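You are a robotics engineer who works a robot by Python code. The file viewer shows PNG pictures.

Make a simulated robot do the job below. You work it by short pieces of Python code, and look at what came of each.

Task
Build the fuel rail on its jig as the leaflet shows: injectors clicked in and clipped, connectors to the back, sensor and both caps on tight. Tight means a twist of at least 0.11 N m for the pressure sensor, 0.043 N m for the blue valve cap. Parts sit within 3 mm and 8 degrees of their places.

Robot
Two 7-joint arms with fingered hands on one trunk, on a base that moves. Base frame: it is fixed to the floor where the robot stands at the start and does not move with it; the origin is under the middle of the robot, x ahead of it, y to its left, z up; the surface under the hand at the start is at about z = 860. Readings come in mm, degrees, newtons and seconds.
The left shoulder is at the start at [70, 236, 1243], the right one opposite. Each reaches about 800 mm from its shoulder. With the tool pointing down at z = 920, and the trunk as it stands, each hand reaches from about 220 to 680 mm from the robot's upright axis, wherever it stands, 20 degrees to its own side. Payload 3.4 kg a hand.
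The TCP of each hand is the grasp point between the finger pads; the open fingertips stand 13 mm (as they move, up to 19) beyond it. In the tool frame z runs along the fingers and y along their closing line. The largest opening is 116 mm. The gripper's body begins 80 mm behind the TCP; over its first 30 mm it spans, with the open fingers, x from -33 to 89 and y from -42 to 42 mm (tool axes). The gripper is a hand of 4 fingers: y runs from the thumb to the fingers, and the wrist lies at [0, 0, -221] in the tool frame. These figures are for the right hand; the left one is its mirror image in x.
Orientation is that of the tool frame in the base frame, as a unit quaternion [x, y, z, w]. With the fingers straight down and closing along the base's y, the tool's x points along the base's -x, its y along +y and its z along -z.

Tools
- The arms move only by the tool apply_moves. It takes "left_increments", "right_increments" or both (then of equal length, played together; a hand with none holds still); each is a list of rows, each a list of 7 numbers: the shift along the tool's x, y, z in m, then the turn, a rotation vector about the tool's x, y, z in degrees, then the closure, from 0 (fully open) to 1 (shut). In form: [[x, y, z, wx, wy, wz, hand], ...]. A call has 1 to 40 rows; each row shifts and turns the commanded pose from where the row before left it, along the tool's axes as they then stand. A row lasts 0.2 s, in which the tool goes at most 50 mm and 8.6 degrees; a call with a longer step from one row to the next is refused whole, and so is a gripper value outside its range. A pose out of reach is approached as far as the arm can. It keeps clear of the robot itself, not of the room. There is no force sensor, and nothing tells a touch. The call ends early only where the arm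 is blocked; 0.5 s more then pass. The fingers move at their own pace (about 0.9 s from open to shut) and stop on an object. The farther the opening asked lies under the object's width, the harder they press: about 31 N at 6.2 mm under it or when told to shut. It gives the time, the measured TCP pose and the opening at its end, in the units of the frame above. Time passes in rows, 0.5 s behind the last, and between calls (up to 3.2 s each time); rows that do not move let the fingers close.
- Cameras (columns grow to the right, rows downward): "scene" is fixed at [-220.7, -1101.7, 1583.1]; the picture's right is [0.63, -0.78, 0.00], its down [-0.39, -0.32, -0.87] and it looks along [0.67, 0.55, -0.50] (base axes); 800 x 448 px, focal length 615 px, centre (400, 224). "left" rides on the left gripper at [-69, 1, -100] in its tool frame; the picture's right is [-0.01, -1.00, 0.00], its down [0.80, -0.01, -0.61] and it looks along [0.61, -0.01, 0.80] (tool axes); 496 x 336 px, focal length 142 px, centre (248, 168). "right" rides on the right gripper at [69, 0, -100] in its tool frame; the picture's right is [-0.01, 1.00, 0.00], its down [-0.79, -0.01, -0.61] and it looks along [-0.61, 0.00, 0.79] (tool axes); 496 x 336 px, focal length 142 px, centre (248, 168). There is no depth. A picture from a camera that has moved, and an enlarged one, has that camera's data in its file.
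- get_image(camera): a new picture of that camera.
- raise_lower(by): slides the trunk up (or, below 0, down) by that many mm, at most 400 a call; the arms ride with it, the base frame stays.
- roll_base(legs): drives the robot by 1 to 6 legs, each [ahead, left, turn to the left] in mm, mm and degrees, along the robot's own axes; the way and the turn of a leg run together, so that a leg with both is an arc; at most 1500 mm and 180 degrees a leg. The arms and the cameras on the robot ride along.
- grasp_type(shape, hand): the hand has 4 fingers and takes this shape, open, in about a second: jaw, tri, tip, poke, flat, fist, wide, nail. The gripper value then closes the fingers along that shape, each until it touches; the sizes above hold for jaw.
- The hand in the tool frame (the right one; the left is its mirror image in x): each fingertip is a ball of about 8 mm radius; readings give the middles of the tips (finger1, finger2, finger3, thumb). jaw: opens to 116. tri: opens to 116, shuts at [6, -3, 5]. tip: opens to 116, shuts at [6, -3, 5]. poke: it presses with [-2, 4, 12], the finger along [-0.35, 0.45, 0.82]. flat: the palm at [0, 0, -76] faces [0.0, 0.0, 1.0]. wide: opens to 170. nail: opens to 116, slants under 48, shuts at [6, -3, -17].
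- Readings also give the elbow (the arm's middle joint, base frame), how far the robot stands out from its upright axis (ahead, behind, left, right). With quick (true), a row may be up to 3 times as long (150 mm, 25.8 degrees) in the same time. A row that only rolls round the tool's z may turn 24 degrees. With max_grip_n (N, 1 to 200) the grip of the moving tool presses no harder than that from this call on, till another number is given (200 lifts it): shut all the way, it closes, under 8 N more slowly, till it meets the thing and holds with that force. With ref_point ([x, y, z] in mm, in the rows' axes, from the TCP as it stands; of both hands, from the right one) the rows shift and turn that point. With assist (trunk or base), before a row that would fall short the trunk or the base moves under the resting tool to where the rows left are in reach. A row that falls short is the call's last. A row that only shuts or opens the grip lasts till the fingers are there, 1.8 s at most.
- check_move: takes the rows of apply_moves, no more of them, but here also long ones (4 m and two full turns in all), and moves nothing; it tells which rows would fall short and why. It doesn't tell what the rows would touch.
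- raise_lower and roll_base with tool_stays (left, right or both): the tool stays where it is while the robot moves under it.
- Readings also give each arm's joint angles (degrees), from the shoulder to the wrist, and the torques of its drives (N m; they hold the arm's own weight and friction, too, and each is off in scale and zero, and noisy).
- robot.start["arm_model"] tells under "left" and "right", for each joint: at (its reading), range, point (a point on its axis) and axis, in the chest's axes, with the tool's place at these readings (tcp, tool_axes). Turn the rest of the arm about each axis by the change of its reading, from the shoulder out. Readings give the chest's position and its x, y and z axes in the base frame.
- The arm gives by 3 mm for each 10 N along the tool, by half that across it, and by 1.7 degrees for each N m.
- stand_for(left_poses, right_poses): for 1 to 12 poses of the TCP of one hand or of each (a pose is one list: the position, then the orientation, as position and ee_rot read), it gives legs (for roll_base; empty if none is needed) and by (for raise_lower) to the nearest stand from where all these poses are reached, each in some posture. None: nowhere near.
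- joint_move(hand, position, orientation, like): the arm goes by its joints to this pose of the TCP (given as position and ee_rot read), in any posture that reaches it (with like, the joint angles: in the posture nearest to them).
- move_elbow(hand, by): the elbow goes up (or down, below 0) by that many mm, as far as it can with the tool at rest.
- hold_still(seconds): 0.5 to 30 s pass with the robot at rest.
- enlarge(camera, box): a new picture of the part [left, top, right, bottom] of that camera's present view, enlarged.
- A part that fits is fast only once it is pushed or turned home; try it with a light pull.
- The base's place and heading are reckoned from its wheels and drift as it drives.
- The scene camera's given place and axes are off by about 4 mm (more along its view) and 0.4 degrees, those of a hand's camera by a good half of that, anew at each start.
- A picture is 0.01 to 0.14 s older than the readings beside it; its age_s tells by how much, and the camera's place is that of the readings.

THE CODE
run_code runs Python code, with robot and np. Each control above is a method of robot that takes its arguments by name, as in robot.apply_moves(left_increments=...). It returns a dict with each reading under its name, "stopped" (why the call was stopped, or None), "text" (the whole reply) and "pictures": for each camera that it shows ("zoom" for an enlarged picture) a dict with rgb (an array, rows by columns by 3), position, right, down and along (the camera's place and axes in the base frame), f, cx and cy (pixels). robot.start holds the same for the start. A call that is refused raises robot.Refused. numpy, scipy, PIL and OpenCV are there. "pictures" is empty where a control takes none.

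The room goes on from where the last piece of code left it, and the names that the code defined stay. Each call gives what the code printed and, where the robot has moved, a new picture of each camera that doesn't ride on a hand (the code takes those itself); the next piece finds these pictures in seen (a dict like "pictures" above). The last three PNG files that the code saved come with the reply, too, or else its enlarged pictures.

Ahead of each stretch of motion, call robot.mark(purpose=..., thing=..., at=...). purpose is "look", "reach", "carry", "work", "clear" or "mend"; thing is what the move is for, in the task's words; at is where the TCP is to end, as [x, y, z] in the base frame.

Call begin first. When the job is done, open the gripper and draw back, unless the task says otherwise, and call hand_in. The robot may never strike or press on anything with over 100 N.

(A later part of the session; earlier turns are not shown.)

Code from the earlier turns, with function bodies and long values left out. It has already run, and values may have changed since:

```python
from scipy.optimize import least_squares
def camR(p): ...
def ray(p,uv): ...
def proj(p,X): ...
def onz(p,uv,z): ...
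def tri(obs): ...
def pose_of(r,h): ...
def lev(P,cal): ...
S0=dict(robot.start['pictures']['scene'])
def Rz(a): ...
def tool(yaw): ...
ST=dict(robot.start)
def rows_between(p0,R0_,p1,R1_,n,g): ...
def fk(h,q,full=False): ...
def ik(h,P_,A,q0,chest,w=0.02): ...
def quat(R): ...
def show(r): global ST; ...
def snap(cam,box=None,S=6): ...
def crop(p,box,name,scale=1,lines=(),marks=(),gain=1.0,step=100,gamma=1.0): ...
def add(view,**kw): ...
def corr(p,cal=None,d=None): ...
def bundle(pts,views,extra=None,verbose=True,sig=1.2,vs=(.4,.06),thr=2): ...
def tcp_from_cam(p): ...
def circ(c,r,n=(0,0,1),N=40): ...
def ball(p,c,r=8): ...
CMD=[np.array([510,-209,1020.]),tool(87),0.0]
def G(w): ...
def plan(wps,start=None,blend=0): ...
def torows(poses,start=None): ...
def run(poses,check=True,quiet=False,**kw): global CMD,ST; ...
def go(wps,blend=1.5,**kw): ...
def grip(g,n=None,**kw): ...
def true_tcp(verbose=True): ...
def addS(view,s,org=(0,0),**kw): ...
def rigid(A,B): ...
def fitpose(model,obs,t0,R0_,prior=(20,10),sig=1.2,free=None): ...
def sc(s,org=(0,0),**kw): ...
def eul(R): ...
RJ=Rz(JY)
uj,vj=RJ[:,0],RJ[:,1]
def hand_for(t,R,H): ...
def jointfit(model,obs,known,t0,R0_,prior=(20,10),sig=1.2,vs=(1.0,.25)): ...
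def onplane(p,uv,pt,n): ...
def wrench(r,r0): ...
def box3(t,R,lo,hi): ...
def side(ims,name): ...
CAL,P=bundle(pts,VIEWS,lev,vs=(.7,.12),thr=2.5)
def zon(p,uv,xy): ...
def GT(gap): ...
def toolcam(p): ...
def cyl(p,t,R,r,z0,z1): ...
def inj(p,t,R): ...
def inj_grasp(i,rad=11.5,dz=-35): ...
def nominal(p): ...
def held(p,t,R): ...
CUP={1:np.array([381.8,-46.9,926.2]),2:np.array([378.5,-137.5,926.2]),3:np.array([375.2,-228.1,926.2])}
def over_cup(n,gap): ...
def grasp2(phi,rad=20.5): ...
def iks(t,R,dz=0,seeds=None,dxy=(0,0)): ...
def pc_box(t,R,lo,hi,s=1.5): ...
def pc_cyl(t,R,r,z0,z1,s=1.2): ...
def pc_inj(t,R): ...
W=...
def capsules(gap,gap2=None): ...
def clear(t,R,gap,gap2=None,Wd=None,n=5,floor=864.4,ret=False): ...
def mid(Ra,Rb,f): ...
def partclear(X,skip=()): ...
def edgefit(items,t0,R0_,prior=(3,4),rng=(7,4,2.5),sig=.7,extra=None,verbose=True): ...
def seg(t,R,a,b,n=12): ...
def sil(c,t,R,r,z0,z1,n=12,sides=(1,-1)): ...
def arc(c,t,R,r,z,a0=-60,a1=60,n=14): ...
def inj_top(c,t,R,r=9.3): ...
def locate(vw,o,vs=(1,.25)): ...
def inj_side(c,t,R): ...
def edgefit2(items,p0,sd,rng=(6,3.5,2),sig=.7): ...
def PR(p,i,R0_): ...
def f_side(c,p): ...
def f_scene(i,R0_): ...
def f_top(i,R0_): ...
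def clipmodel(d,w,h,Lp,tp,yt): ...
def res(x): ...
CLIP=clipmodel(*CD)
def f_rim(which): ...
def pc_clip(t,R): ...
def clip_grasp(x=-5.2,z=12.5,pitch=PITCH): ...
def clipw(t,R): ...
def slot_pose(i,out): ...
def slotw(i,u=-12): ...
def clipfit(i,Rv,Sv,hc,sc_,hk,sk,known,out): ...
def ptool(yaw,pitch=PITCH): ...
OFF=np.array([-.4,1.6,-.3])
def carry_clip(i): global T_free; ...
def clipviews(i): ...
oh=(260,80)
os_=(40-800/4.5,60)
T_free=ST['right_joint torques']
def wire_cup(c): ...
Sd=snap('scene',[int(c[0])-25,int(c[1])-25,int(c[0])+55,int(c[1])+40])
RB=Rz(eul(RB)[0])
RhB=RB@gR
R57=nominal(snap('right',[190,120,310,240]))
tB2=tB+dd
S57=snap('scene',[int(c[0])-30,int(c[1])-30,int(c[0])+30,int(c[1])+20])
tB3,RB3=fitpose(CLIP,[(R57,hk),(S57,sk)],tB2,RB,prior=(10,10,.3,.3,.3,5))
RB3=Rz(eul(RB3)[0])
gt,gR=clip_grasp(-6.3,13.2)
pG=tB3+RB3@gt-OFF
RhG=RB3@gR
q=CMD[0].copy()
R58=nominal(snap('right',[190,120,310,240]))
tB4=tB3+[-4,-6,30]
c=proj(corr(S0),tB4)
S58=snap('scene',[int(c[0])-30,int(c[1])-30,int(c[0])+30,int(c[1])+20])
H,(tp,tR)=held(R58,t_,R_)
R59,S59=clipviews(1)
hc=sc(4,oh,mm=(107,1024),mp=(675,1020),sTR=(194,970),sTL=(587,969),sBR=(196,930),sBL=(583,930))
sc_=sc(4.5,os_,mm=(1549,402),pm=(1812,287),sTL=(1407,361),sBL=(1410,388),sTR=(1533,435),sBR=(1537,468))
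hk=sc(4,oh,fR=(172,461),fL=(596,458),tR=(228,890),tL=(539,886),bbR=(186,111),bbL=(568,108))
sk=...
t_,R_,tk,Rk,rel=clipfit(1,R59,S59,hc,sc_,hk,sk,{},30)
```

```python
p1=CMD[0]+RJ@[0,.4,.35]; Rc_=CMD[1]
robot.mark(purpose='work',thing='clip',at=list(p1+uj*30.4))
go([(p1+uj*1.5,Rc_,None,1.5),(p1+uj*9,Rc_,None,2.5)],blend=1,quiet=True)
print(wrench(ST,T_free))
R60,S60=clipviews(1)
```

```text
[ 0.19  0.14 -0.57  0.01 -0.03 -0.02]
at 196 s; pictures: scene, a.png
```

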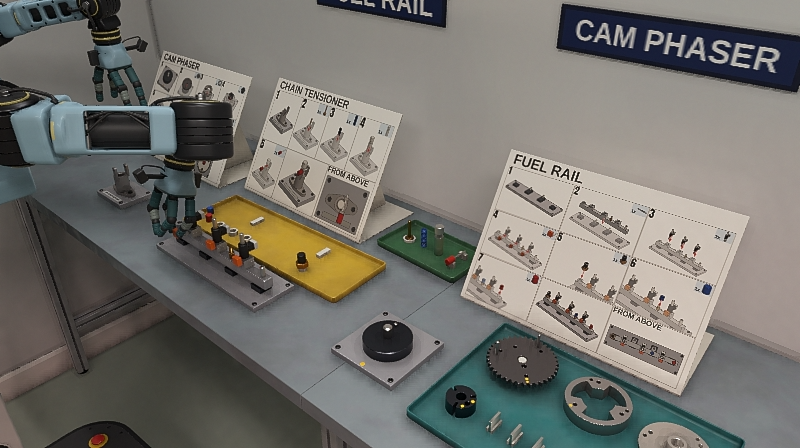

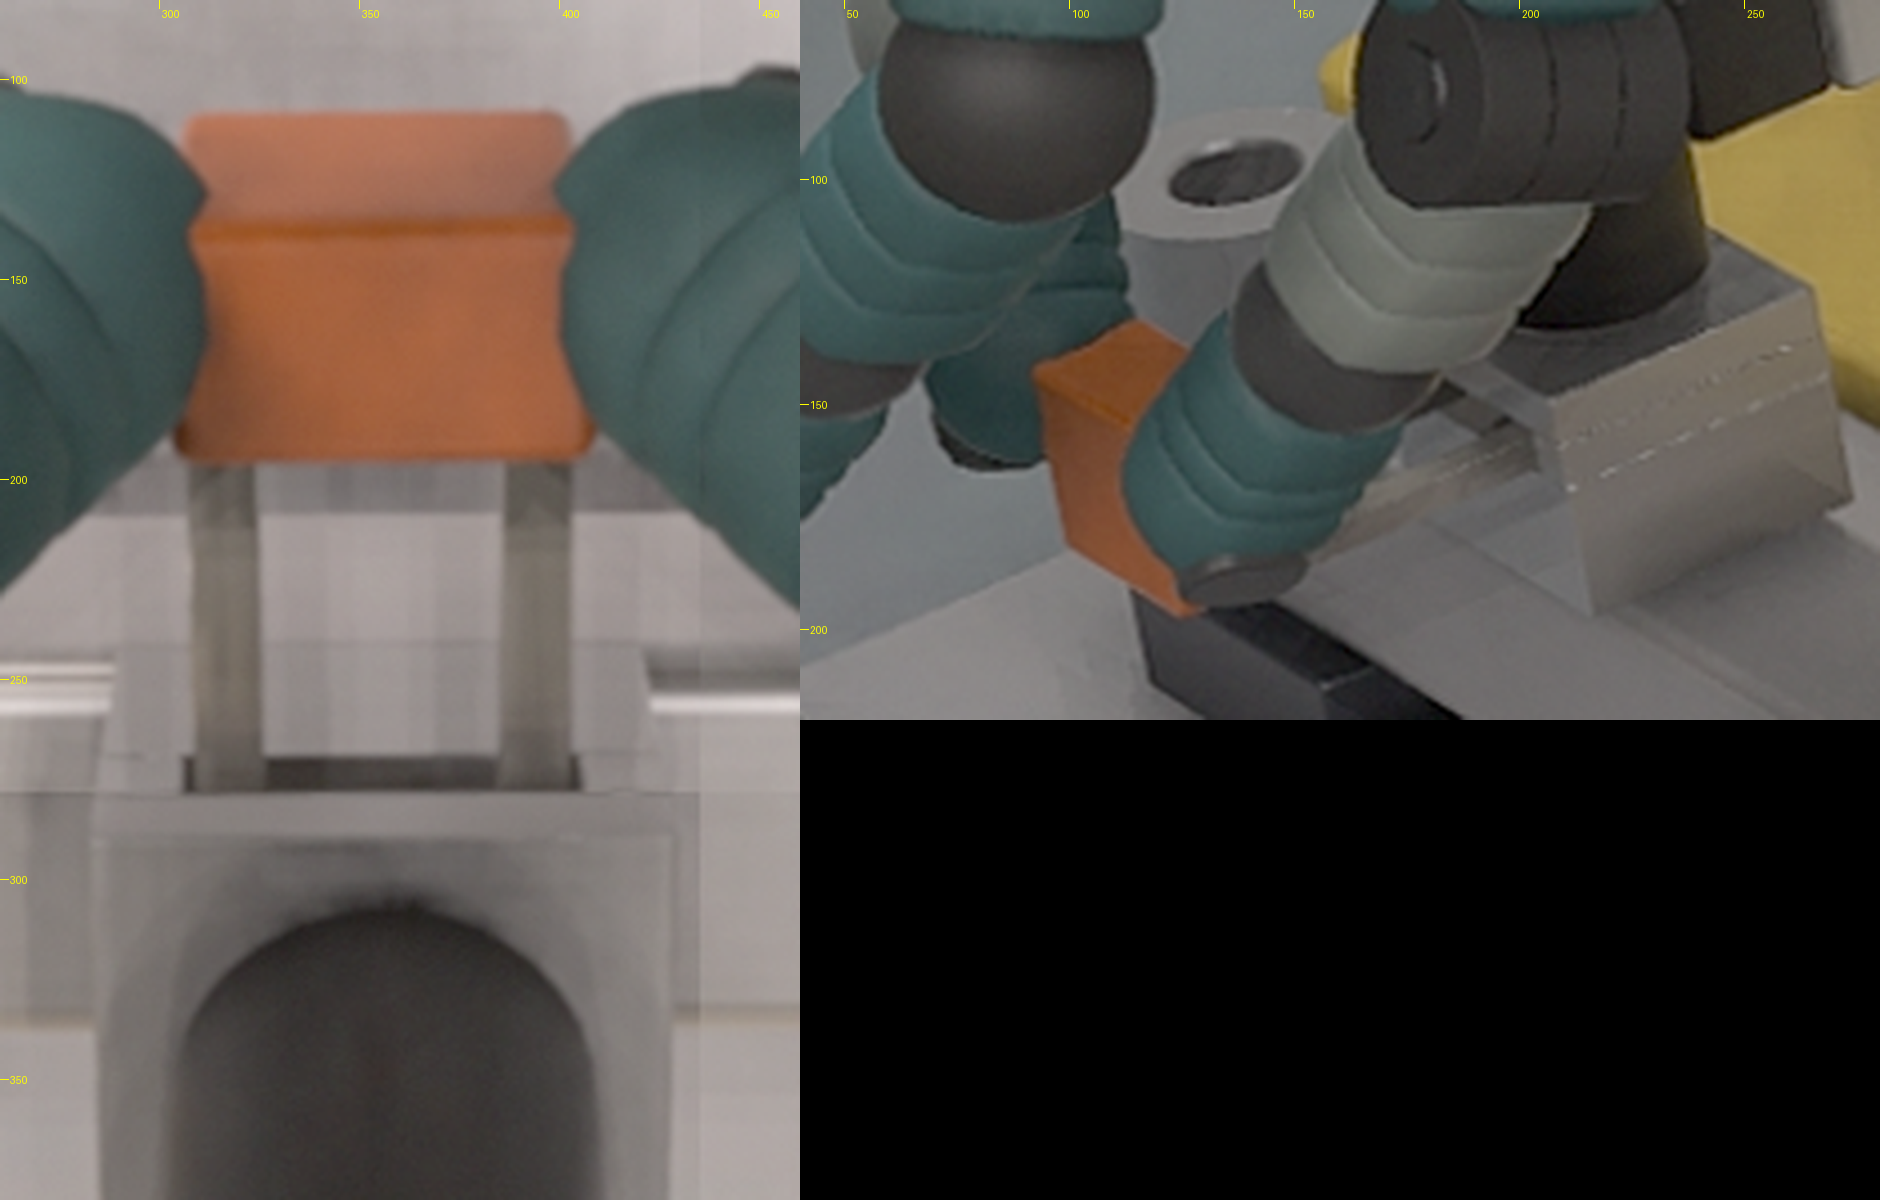

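```python
go([(p1+uj*28,Rc_,None,5),(p1+uj*36,Rc_,None,2.5)],blend=1,quiet=True,max_grip_n=16)
print(wrench(ST,T_free))
R61,S61=clipviews(1)
```

```text
[ 9.15 -0.56 -2.97 -0.07 -0.03  0.03]
at 198 s; pictures: scene, a.png
```

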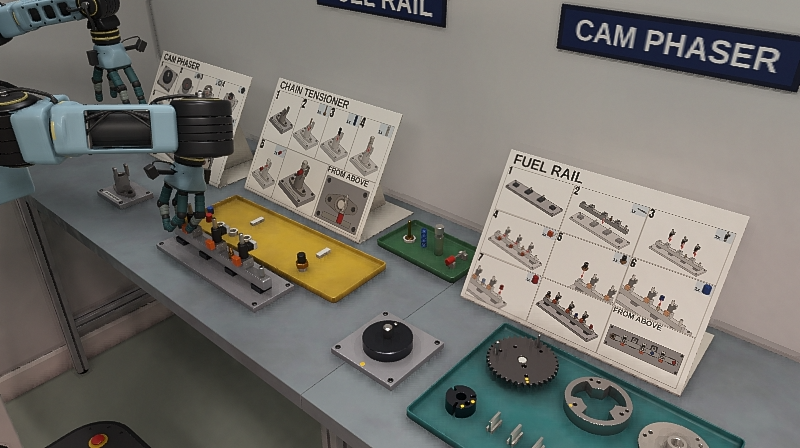

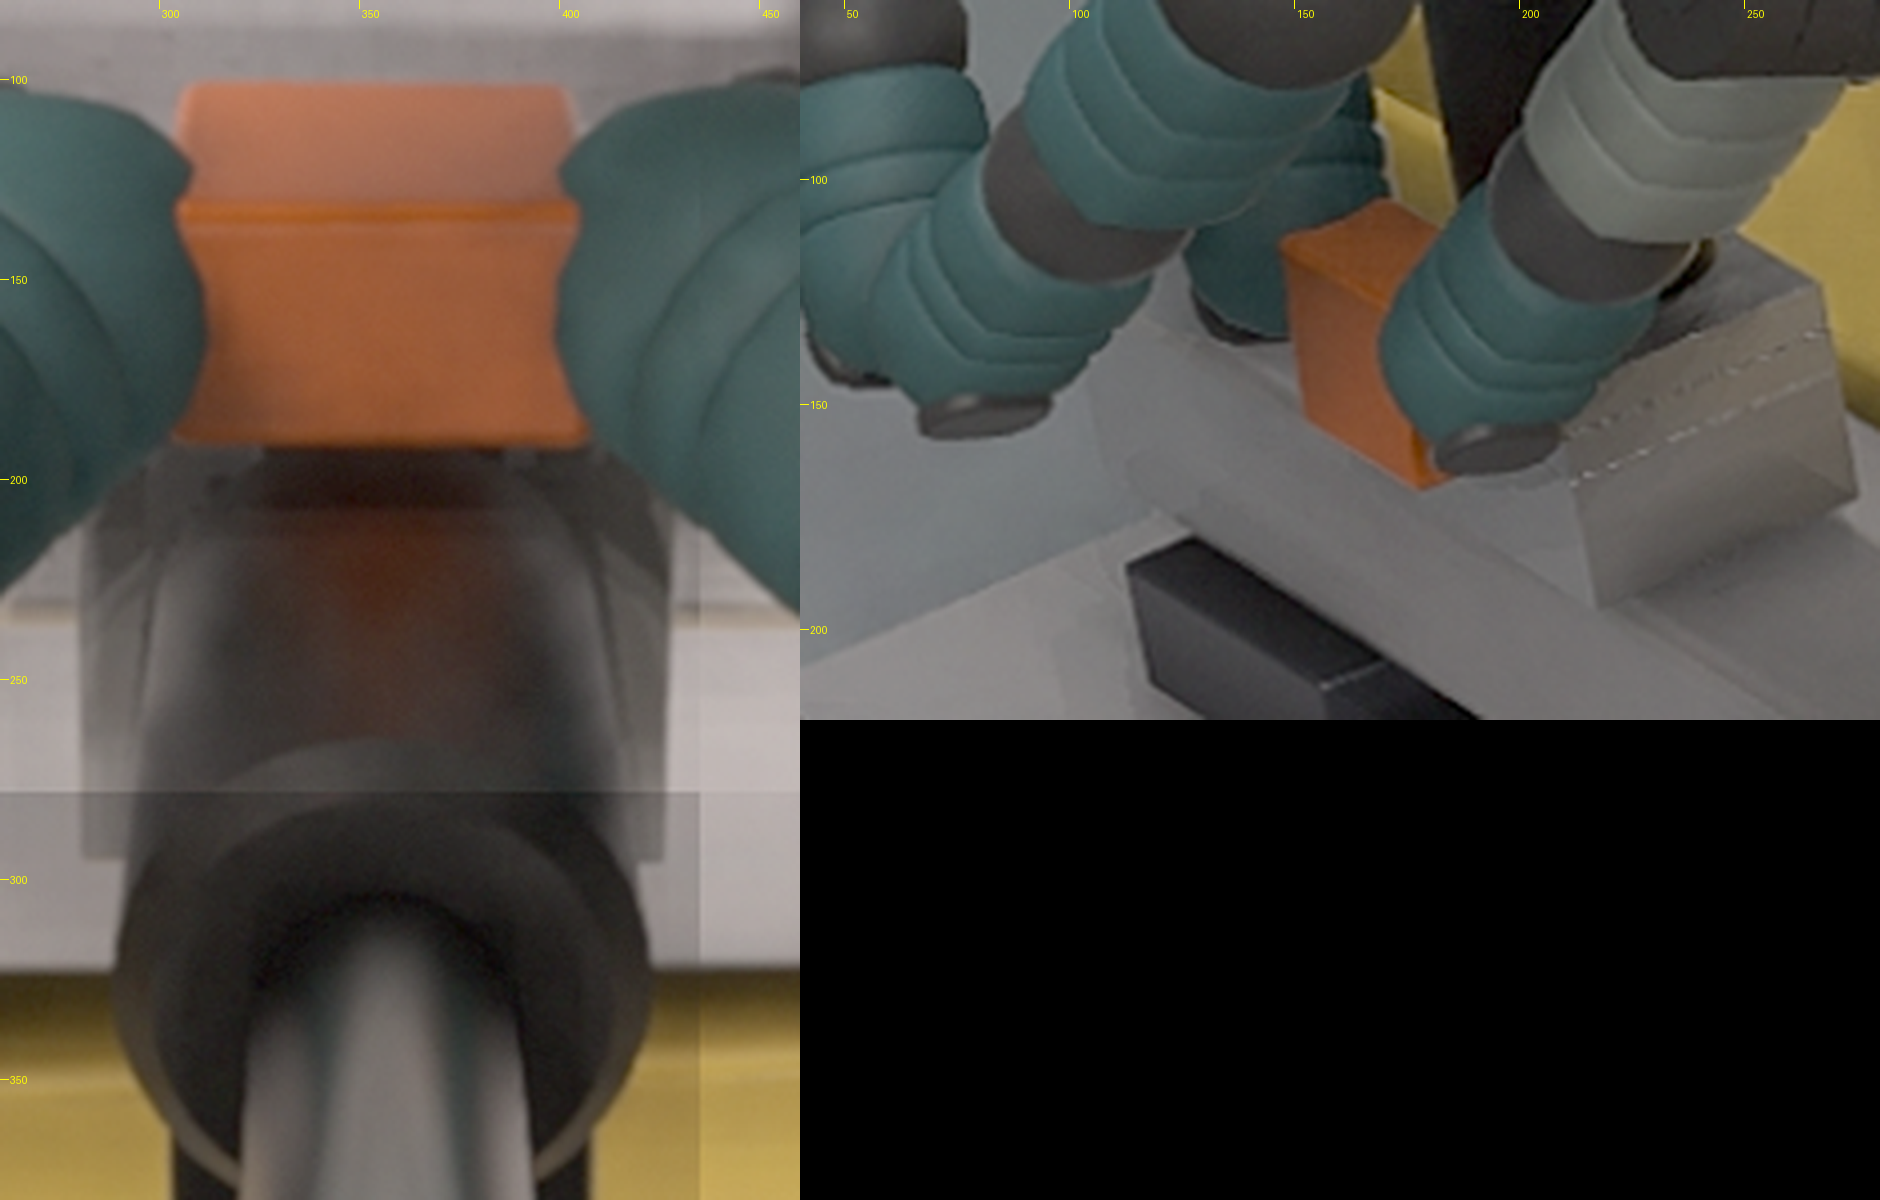

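```python
SS=snap('scene',[285,238,325,280])
crop(SS,[0,0,240,252],'a.png',5,gamma=.7,step=20)
SC=snap('scene',[195,198,230,232]); crop(SC,[0,0,210,204],'b.png',5,gamma=.7,step=20)
print(P['sens'],P['red'],P['blue'],P['Jboss']); print({k:(len(v),np.round(v.min(0)),np.round(v.max(0))) for k,v in W.items()})
```

```text
[ 490.73 -257.69  903.22] [506.68  64.65 880.66] [532.03  92.74 879.54] [383.9    8.23 915.93]
{'rail': (12890, array([ 363., -299.,  884.]), array([394.,  24., 906.])), 'jig': (8848, array([ 323., -312.,  863.]), array([434.,  37., 874.])), 'boss': (1890, array([373.,  -3., 906.]), array([395.,  19., 916.])), 'valve': (1520, array([ 370., -189.,  906.]), array([ 383., -176.,  930.])), 'pipe': (992, array([ 368., -288.,  906.]), array([ 378., -278.,  929.])), 'pins': (1300, array([ 396., -188.,  884.]), array([407., -89., 902.])), 'tabs': (1944, array([ 386., -194.,  884.]), array([416., -83., 895.])), 'rings': (5670, array([487., -87., 864.]), array([512.,  30., 874.])), 'sensor': (4494, array([ 477., -272.,  873.]), array([ 505., -244.,  903.])), 'red': (1363, array([499.,  57., 865.]), array([515.,  73., 881.])), 'blue': (1316, array([524.,  85., 865.]), array([540., 101., 880.])), 'cup1': (1592, array([369., -60., 906.]), array([394., -33., 926.])), 'cup2': (1592, array([ 366., -151.,  906.]), array([ 391., -124.,  926.])), 'cup3': (1592, array([ 363., -242.,  906.]), array([ 388., -215.,  926.])), 'inj1': (5250, array([373., -56., 907.]), array([409., -38., 980.])), 'inj2': (5250, array([ 369., -147.,  907.]), array([ 406., -128.,  980.])), 'rim': (19200, array([ 449., -392.,  866.]), array([622., 111., 874.])), 'inj3': (5250, array([ 366., -237.,  907.]), array([ 402., -219.,  980.])), 'leaflet': (16000, array([ 632., -298.,  864.]), array([ 778.,  123.,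 1130.])), 'clip3': (2062, array([ 353., -237.,  919.]), array([ 390., -219.,  936.])), 'clip2': (2062, array([ 356., -146.,  919.]), array([ 393., -128.,  936.]))}
at 198 s; pictures: a.png, b.png
```

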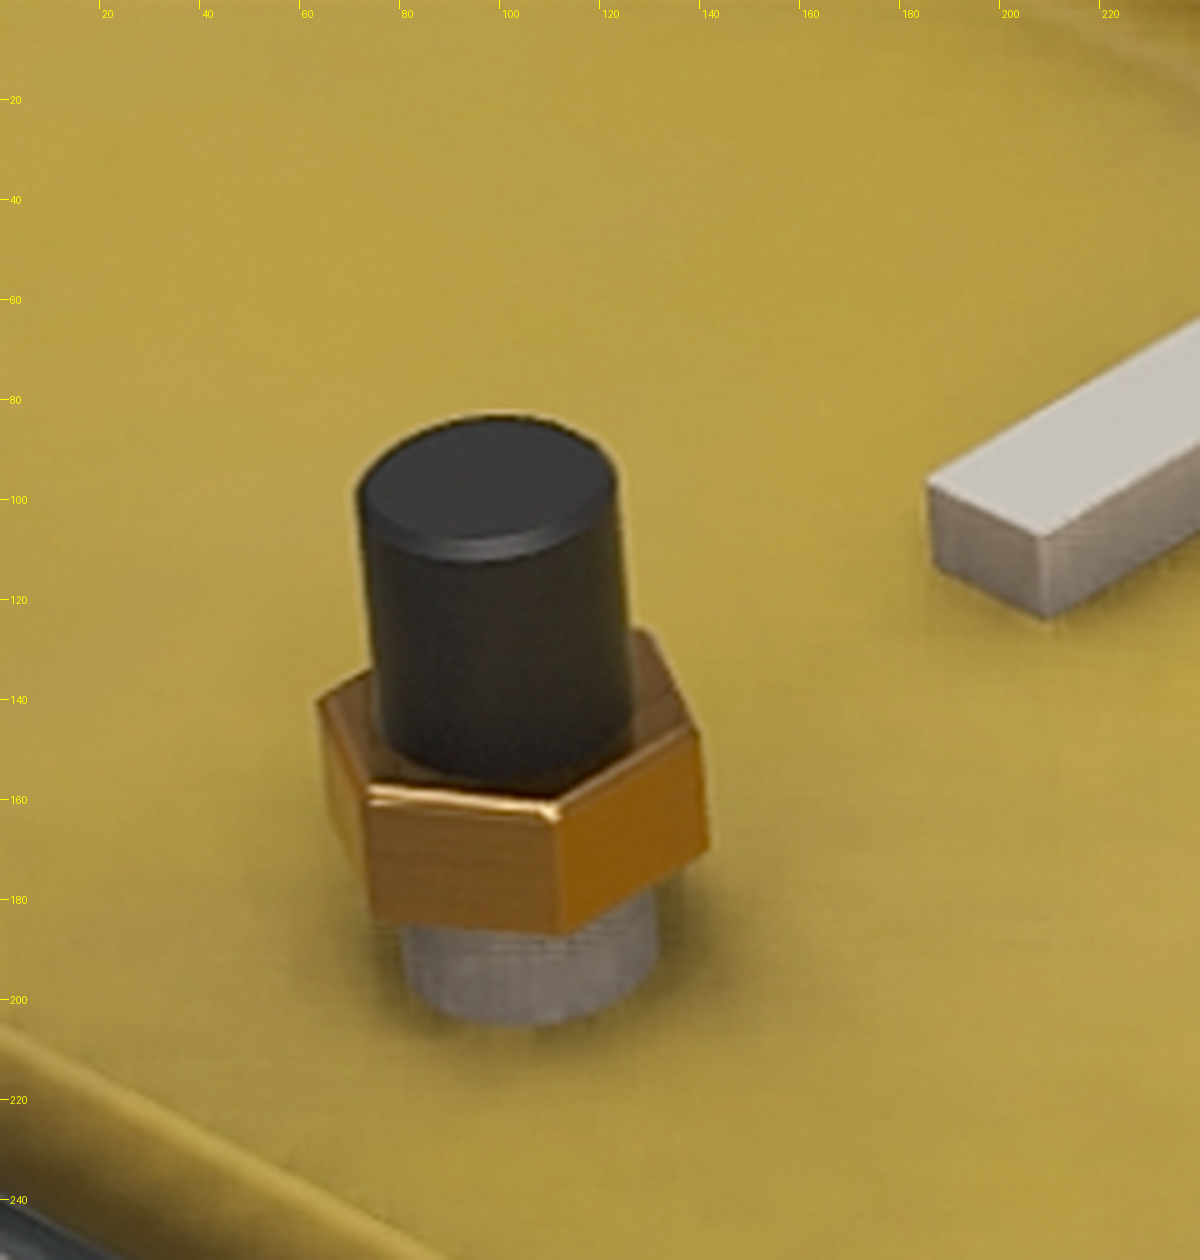

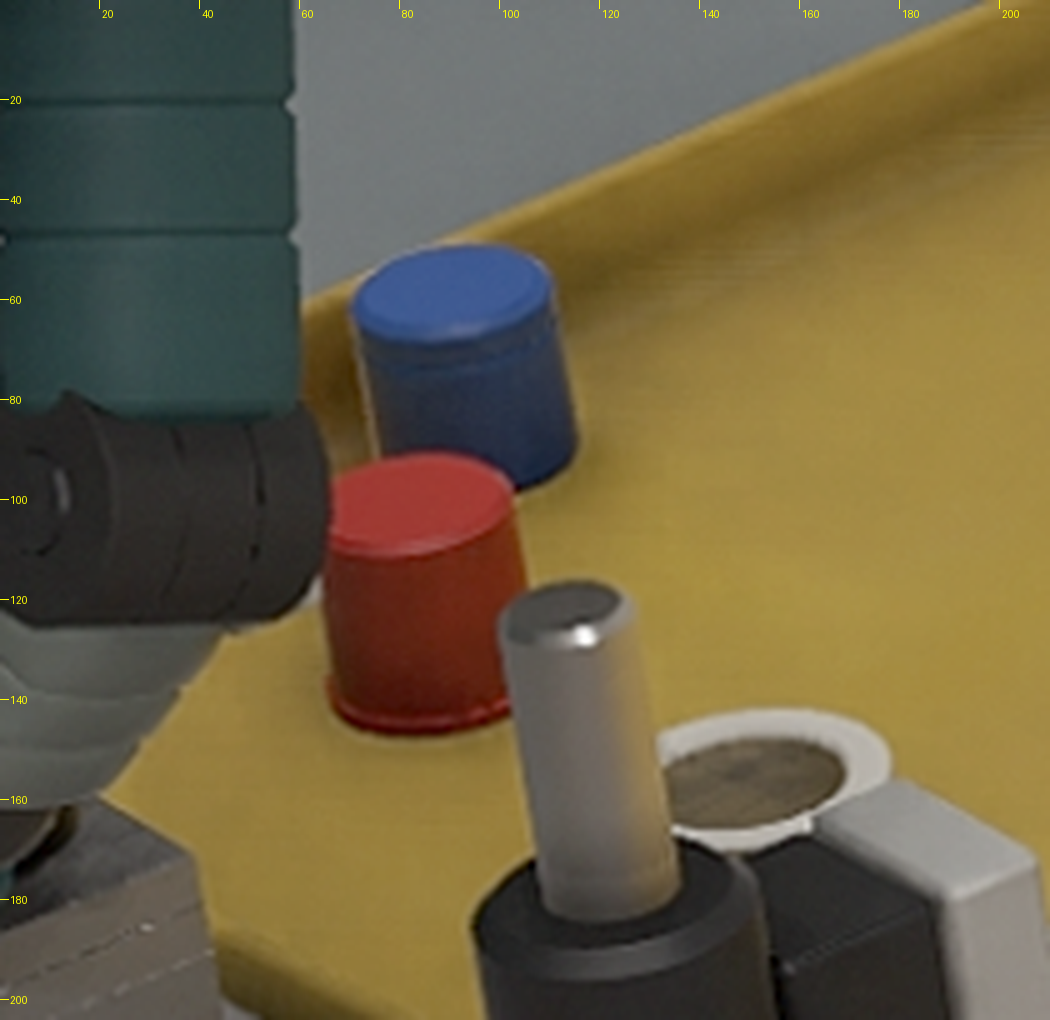

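```python
cS=corr(SS)
pts=dict(A=(317,700,3,1),B=(368,790,4,1),C=(556,808,5,1),D=(698,729,6,1),E=(645,630,7,1),B2=(374,917,4,0),C2=(565,935,5,0),D2=(710,845,6,0))
def resS(x):
    cx,cy,a,r_,z0,z1=x; o=list(proj(cS,np.array([cx,cy,903.2]))-np.array([487,476])/5)
    for k,(u_,v_,j,top) in pts.items():
        an=np.radians(a+60*(j-1)); o+=list(proj(cS,np.array([cx+r_*np.cos(an),cy+r_*np.sin(an),z1 if top else z0]))-np.array([u_,v_])/5)
    return o
s=least_squares(resS,[475,-275,0,13.5,875,885]); print(s.x,np.round(s.fun,1))
sens=np.r_[s.x[:2],s.x[4]]; HEXA=s.x[2]
cC=corr(SC); blue=onz(cC,(453/5,286/5),879.5); red=onz(cC,(418/5,500/5),880.6); print(blue,red)
# tray transform from three things
A_=np.array([P['sens'][:2],P['red'][:2],P['blue'][:2]]); B_=np.array([sens[:2],red[:2],blue[:2]])
Hh=(A_-A_.mean(0)).T@(B_-B_.mean(0)); ang=np.degrees(np.arctan2(Hh[0,1]-Hh[1,0],Hh[0,0]+Hh[1,1])); Q=Rz(ang); tt=np.r_[B_.mean(0),0]-Q@np.r_[A_.mean(0),0]
print(ang,tt,(np.c_[A_,[0,0,0]]@Q.T+tt)[:,:2]-B_,'tray centre shift',Q@[536,-140,0]+tt-[536,-140,0])
if 'TRAYMOVED' not in globals():
    for k in ['rim','rings','sensor','red','blue']: W[k]=W[k]@Q.T+tt
    TRAYMOVED=(Q,tt)
W['clip1']=pc_clip(slot_pose(1,0),RJ)
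b1=onz(cS,(928/5,481/5),871); b2=onz(cS,(1042/5,535/5),871); print(b1,b2,zon.__doc__)
def hexw(t,R,r=13.5,h=10): 
    c_=np.array([[r*np.cos(a),r*np.sin(a),0] for a in np.radians(np.arange(0,361,60))]); return [c_@R.T+t,(c_+[0,0,h])@R.T+t]
crop(SS,[40,60,200,220],'a.png',6,gamma=.7,step=20,lines=hexw(sens,Rz(HEXA),s.x[3],s.x[5]-s.x[4])+cyl(SS,sens,np.eye(3),8.8,10,903.2-sens[2])+[circ(np.r_[sens[:2],864.4],9)])
```

```text
[ 476.37 -277.02    0.98   13.37  874.12  884.06] [-0.4  0.   0.4 -0.7 -0.5  1.2 -0.1  0.6 -0.3 -0.6  0.5 -0.5  0.7  0.1  0.4 -0.5 -0.6  0.4]
[505.47  75.53 879.5 ] [481.01  46.07 880.6 ]
2.008486027607562 [-23.05 -36.27   0.  ] [[ 0.03  0.43]
 [ 0.04  0.04]
 [-0.07 -0.47]] tray centre shift [-18.48 -17.39   0.  ]
[ 528.95 -262.86  871.  ] [ 529.05 -274.3   871.  ] None
at 198 s; pictures: a.png
```

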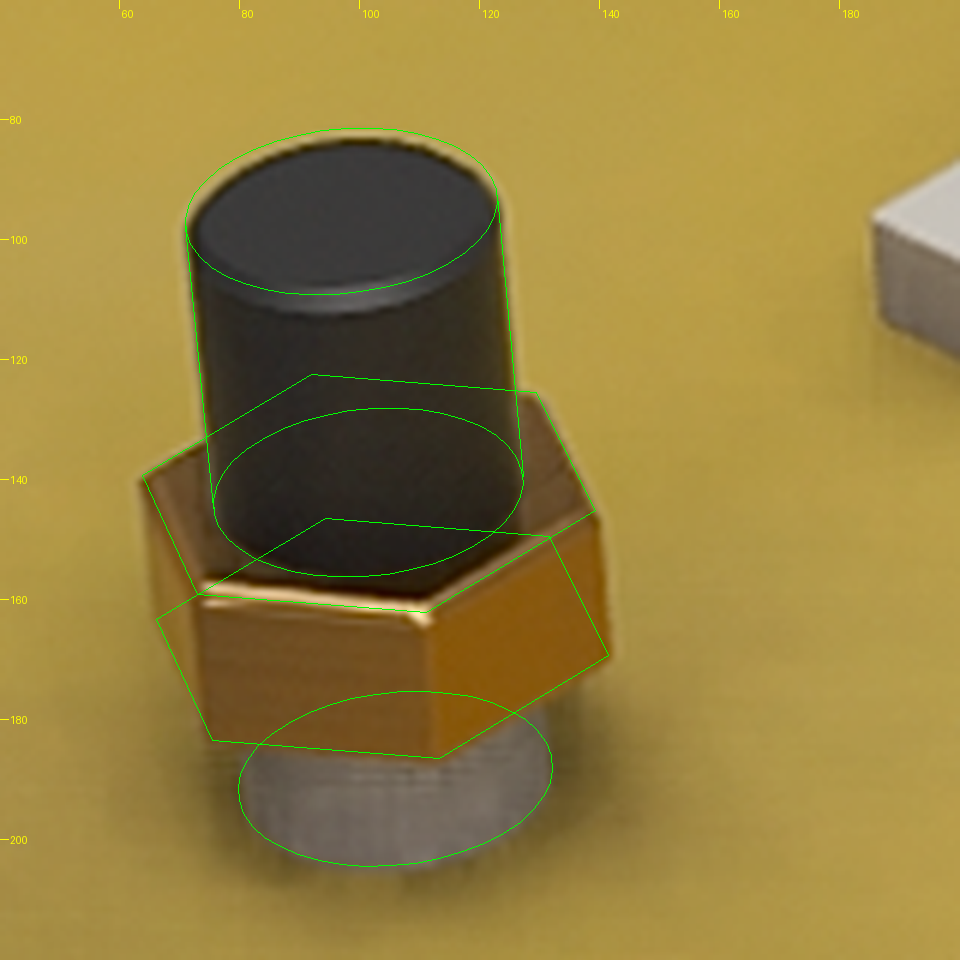

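```python
W['rest']=pc_box(np.array([529,-274.3,864.4]),Rz(0),(0,0,0),(40,11.5,6.6))
def pinch(c,yaw,pitch=0,pair=19):
    R=ptool(yaw,pitch); return np.array(c,float)-R@[pair,0,4.3],R
Wn={k:v for k,v in W.items() if k!='sensor'}
for yaw in (1,61,121):
    t_,R_=pinch(sens+[0,0,5.5],yaw); print(yaw,clear(t_,R_,31,Wd=Wn,n=3),clear(t_,R_,18,-5,Wd=Wn,n=3))
BOSS=np.array(P['Jboss'])
for zz in (5.5,12):
  for yaw in range(0,181,10):
    t_,R_=pinch(BOSS+[0,0,zz],yaw); print(zz,yaw,clear(t_,R_,31,Wd=Wn,n=1,floor=873),clear(t_,R_,18,-5,Wd=Wn,n=2,floor=873))
```

```text
1 [(6.7, 'f1tip', 'floor'), (6.7, 'f2tip', 'floor'), (6.7, 'f3tip', 'floor')] [(6.7, 'f1tip', 'floor'), (6.7, 'f2tip', 'floor'), (6.7, 'f3tip', 'floor')]
61 [(6.7, 'f1tip', 'floor'), (6.7, 'f2tip', 'floor'), (6.7, 'f3tip', 'floor')] [(6.7, 'f1tip', 'floor'), (6.7, 'f2tip', 'floor'), (6.7, 'f3tip', 'floor')]
121 [(-2.7, 'f2tip', 'rim'), (6.4, 'f2tip', 'jig'), (6.7, 'f1tip', 'floor')] [(3.5, 'f2tip', 'rim'), (6.7, 'f1tip', 'floor'), (6.7, 'f2tip', 'floor')]
5.5 0 [(-6.2, 'thknuckle', 'inj1')] [(-4.9, 'thknuckle', 'inj1'), (-3.4, 'thprox', 'inj1')]
5.5 10 [(-2.7, 'thknuckle', 'inj1')] [(-2.8, 'thknuckle', 'inj1'), (-1.2, 'thprox', 'inj1')]
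5.5 20 [(1.7, 'thmid', 'inj1')] [(-0.7, 'thtip', 'boss'), (-0.2, 'f1tip', 'boss')]
5.5 30 [(3.7, 'thknuckle', 'inj1')] [(-0.7, 'thtip', 'boss'), (-0.2, 'f1tip', 'boss')]
5.5 40 [(5.0, 'thtip', 'boss')] [(-0.6, 'thtip', 'boss'), (-0.3, 'f1tip', 'boss')]
5.5 50 [(5.0, 'thtip', 'boss')] [(-0.6, 'thtip', 'boss'), (-0.3, 'f1tip', 'boss')]
5.5 60 [(5.1, 'thtip', 'boss')] [(-0.5, 'thtip', 'boss'), (-0.4, 'f1tip', 'boss')]
5.5 70 [(5.1, 'thtip', 'boss')] [(-0.5, 'thtip', 'boss'), (-0.4, 'f1tip', 'boss')]
5.5 80 [(5.2, 'f1tip', 'boss')] [(-0.5, 'f1tip', 'boss'), (-0.4, 'thtip', 'boss')]
5.5 90 [(5.1, 'f1tip', 'boss')] [(-0.5, 'f1tip', 'boss'), (-0.4, 'thtip', 'boss')]
5.5 100 [(5.1, 'f1tip', 'boss')] [(-0.5, 'f1tip', 'boss'), (-0.4, 'thtip', 'boss')]
5.5 110 [(5.0, 'f1tip', 'boss')] [(-0.6, 'f1tip', 'boss'), (-0.3, 'thtip', 'boss')]
5.5 120 [(5.0, 'f1tip', 'boss')] [(-0.6, 'f1tip', 'boss'), (-0.3, 'thtip', 'boss')]
5.5 130 [(4.9, 'f1tip', 'boss')] [(-0.7, 'f1tip', 'boss'), (-0.3, 'thtip', 'boss')]
5.5 140 [(4.9, 'f1tip', 'boss')] [(-0.7, 'f1tip', 'boss'), (-0.2, 'thtip', 'boss')]
5.5 150 [(4.9, 'f1tip', 'boss')] [(-0.7, 'f1tip', 'boss'), (-0.2, 'thtip', 'boss')]
5.5 160 [(-0.3, 'f1knuckle', 'inj1')] [(-0.7, 'f1tip', 'boss'), (-0.3, 'f1knuckle', 'inj1')]
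5.5 170 [(-4.5, 'f1knuckle', 'inj1')] [(-4.0, 'f1knuckle', 'inj1'), (-2.5, 'f1prox', 'inj1')]
5.5 180 [(-6.2, 'f1knuckle', 'inj1')] [(-4.9, 'f1knuckle', 'inj1'), (-3.4, 'f1prox', 'inj1')]
12 0 [(-6.2, 'thknuckle', 'inj1')] [(-4.9, 'thknuckle', 'inj1'), (-3.4, 'thprox', 'inj1')]
12 10 [(-2.2, 'thknuckle', 'inj1')] [(-1.3, 'thknuckle', 'inj1'), (0.2, 'thprox', 'inj1')]
12 20 [(4.5, 'thknuckle', 'inj1')] [(4.6, 'thtip', 'boss'), (4.8, 'f1tip', 'boss')]
12 30 [(7.2, 'thmid', 'inj1')] [(4.6, 'thtip', 'boss'), (4.8, 'f1tip', 'boss')]
12 40 [(8.6, 'thtip', 'boss')] [(4.6, 'thtip', 'boss'), (4.8, 'f1tip', 'boss')]
12 50 [(8.6, 'thtip', 'boss')] [(4.6, 'thtip', 'boss'), (4.8, 'f1tip', 'boss')]
12 60 [(8.6, 'thtip', 'boss')] [(4.7, 'thtip', 'boss'), (4.8, 'f1tip', 'boss')]
12 70 [(8.7, 'thtip', 'boss')] [(4.7, 'f1tip', 'boss'), (4.7, 'thtip', 'boss')]
12 80 [(8.7, 'f1tip', 'boss')] [(4.7, 'f1tip', 'boss'), (4.7, 'thtip', 'boss')]
12 90 [(8.7, 'f1tip', 'boss')] [(4.7, 'f1tip', 'boss'), (4.7, 'thtip', 'boss')]
12 100 [(8.6, 'f1tip', 'boss')] [(4.7, 'f1tip', 'boss'), (4.8, 'thtip', 'boss')]
12 110 [(8.6, 'f1tip', 'boss')] [(4.6, 'f1tip', 'boss'), (4.8, 'thtip', 'boss')]
12 120 [(8.5, 'f1tip', 'boss')] [(4.6, 'f1tip', 'boss'), (4.8, 'thtip', 'boss')]
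12 130 [(8.5, 'f1tip', 'boss')] [(4.6, 'f1tip', 'boss'), (4.8, 'thtip', 'boss')]
12 140 [(8.5, 'f1tip', 'boss')] [(4.6, 'f1tip', 'boss'), (4.8, 'thtip', 'boss')]
12 150 [(8.5, 'f1tip', 'boss')] [(4.6, 'f1tip', 'boss'), (4.9, 'thtip', 'boss')]
12 160 [(1.4, 'f1knuckle', 'inj1')] [(2.0, 'f1knuckle', 'inj1'), (3.5, 'f1prox', 'inj1')]
12 170 [(-4.5, 'f1knuckle', 'inj1')] [(-3.4, 'f1knuckle', 'inj1'), (-1.9, 'f1prox', 'inj1')]
12 180 [(-6.2, 'f1knuckle', 'inj1')] [(-4.9, 'f1knuckle', 'inj1'), (-3.4, 'f1prox', 'inj1')]
at 198 s; pictures: none, as the robot has not moved
```

```python
ph=p1+uj*31.3+[0,0,-.4]
rel_=plan([(ph,Rc_,None,3)],blend=.5)+[(ph,Rc_,G(20)),(ph,Rc_,G(26)),(ph,Rc_,G(26))]
pS,RS=pinch(sens+[0,0,7],61)
fly=plan([(ph-uj*4+[0,0,1],Rc_,G(26),4),(ph-uj*18+[0,0,25],Rc_,G(26),14),((330,-62,1018),ptool(3,18),G(28),25,8.3),((440,-185,1020),ptool(40,6),G(32),34,8.3),(pS+[0,0,60]-OFF,RS,G(32),30,8.3),(pS+[0,0,26]-OFF,RS,G(32),14)],start=rel_[-1],blend=2)
print([clear(a+OFF,b,28,n=1)[0] for a,b,c in fly]); 
assert min(clear(a+OFF,b,28,n=1)[0][0] for a,b,c in fly[2:])>6
robot.mark(purpose='clear',thing='clip',at=list(ph-uj*18+[0,0,25]))
run(rel_,quiet=True)
robot.mark(purpose='reach',thing='pressure sensor',at=list(pS))
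run(fly)
R62=nominal(snap('right',[190,80,310,200])); S62=snap('scene',[285,238,325,280])
def sensw(V,t,R): return hexw(t,R)+cyl(V,t,R,8.8,10,29)
side([crop(R62,[150,150,570,620],None,2.2,gamma=.7,step=50,lines=sensw(R62,sens,Rz(HEXA))),crop(S62,[0,0,240,252],None,4,gamma=.7,step=50)],'a.png')
c=proj(corr(S0),CUP[1]); Sd=snap('scene',[int(c[0])-25,int(c[1])-25,int(c[0])+80,int(c[1])+55]); crop(Sd,[0,0,630,480],'b.png',2.8,gamma=.7,step=50)
```

```text
[(3.2, 'f3tip', 'cup1'), (4.3, 'f3tip', 'clip1'), (7.2, 'f3tip', 'clip1'), (18.9, 'f2tip', 'clip1'), (26.4, 'f2tip', 'inj1'), (26.0, 'f2tip', 'inj1'), (24.9, 'f2tip', 'inj1'), (25.7, 'f3tip', 'inj2'), (30.7, 'thtip', 'inj2'), (29.6, 'f1tip', 'inj2'), (39.2, 'f1tip', 'inj2'), (48.2, 'f1tip', 'inj3'), (35.4, 'f1tip', 'inj3'), (32.8, 'f1tip', 'inj3'), (37.2, 'f1mid', 'inj3'), (24.6, 'thtip', 'sensor'), (13.1, 'f1tip', 'sensor'), (6.9, 'f1tip', 'sensor'), (5.5, 'f1tip', 'sensor')]
Traceback (most recent call last):
  File "code112", line 6, in <module>
    assert min(clear(a+OFF,b,28,n=1)[0][0] for a,b,c in fly[2:])>6
           ^^^^^^^^^^^^^^^^^^^^^^^^^^^^^^^^^^^^^^^^^^^^^^^^^^^^^^^
AssertionError
at 198 s; pictures: none, as the robot has not moved
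```

```python
robot.mark(purpose='clear',thing='clip',at=list(ph-uj*18+[0,0,25]))
run(rel_,quiet=True)
robot.mark(purpose='reach',thing='pressure sensor',at=list(pS))
run(fly)
R62=nominal(snap('right',[190,80,310,200])); S62=snap('scene',[285,238,325,280])
def sensw(V,t,R): return hexw(t,R)+cyl(V,t,R,8.8,10,29)
side([crop(R62,[150,150,570,620],None,2.2,gamma=.7,step=50,lines=sensw(R62,sens,Rz(HEXA))),crop(S62,[0,0,240,252],None,4,gamma=.7,step=50)],'a.png')
c=proj(corr(S0),CUP[1]); Sd=snap('scene',[int(c[0])-25,int(c[1])-25,int(c[0])+80,int(c[1])+55]); crop(Sd,[0,0,630,480],'b.png',2.8,gamma=.7,step=50)
```

```text
stopped None; time 204.7; right_position [486.6, -262.1, 910.6]; right_grip_width 31.2; right_joint angles [87.7, 69.9, -107.0, 93.7, -92.1, 70.6, 53.3]; right_joint torques [9.36, 0.3, 4.09, 0.57, -0.11, -0.01, -0.06]; right_fingertips [[19.2, 23.6, 3.9], [-19.2, 23.5, 3.4], [-18.9, -24.2, 4.7], [19.8, -23.6, 5.2]]; yaw/tilt [61.18 -0.14  0.22]
at 205 s; pictures: scene, a.png, b.png
```

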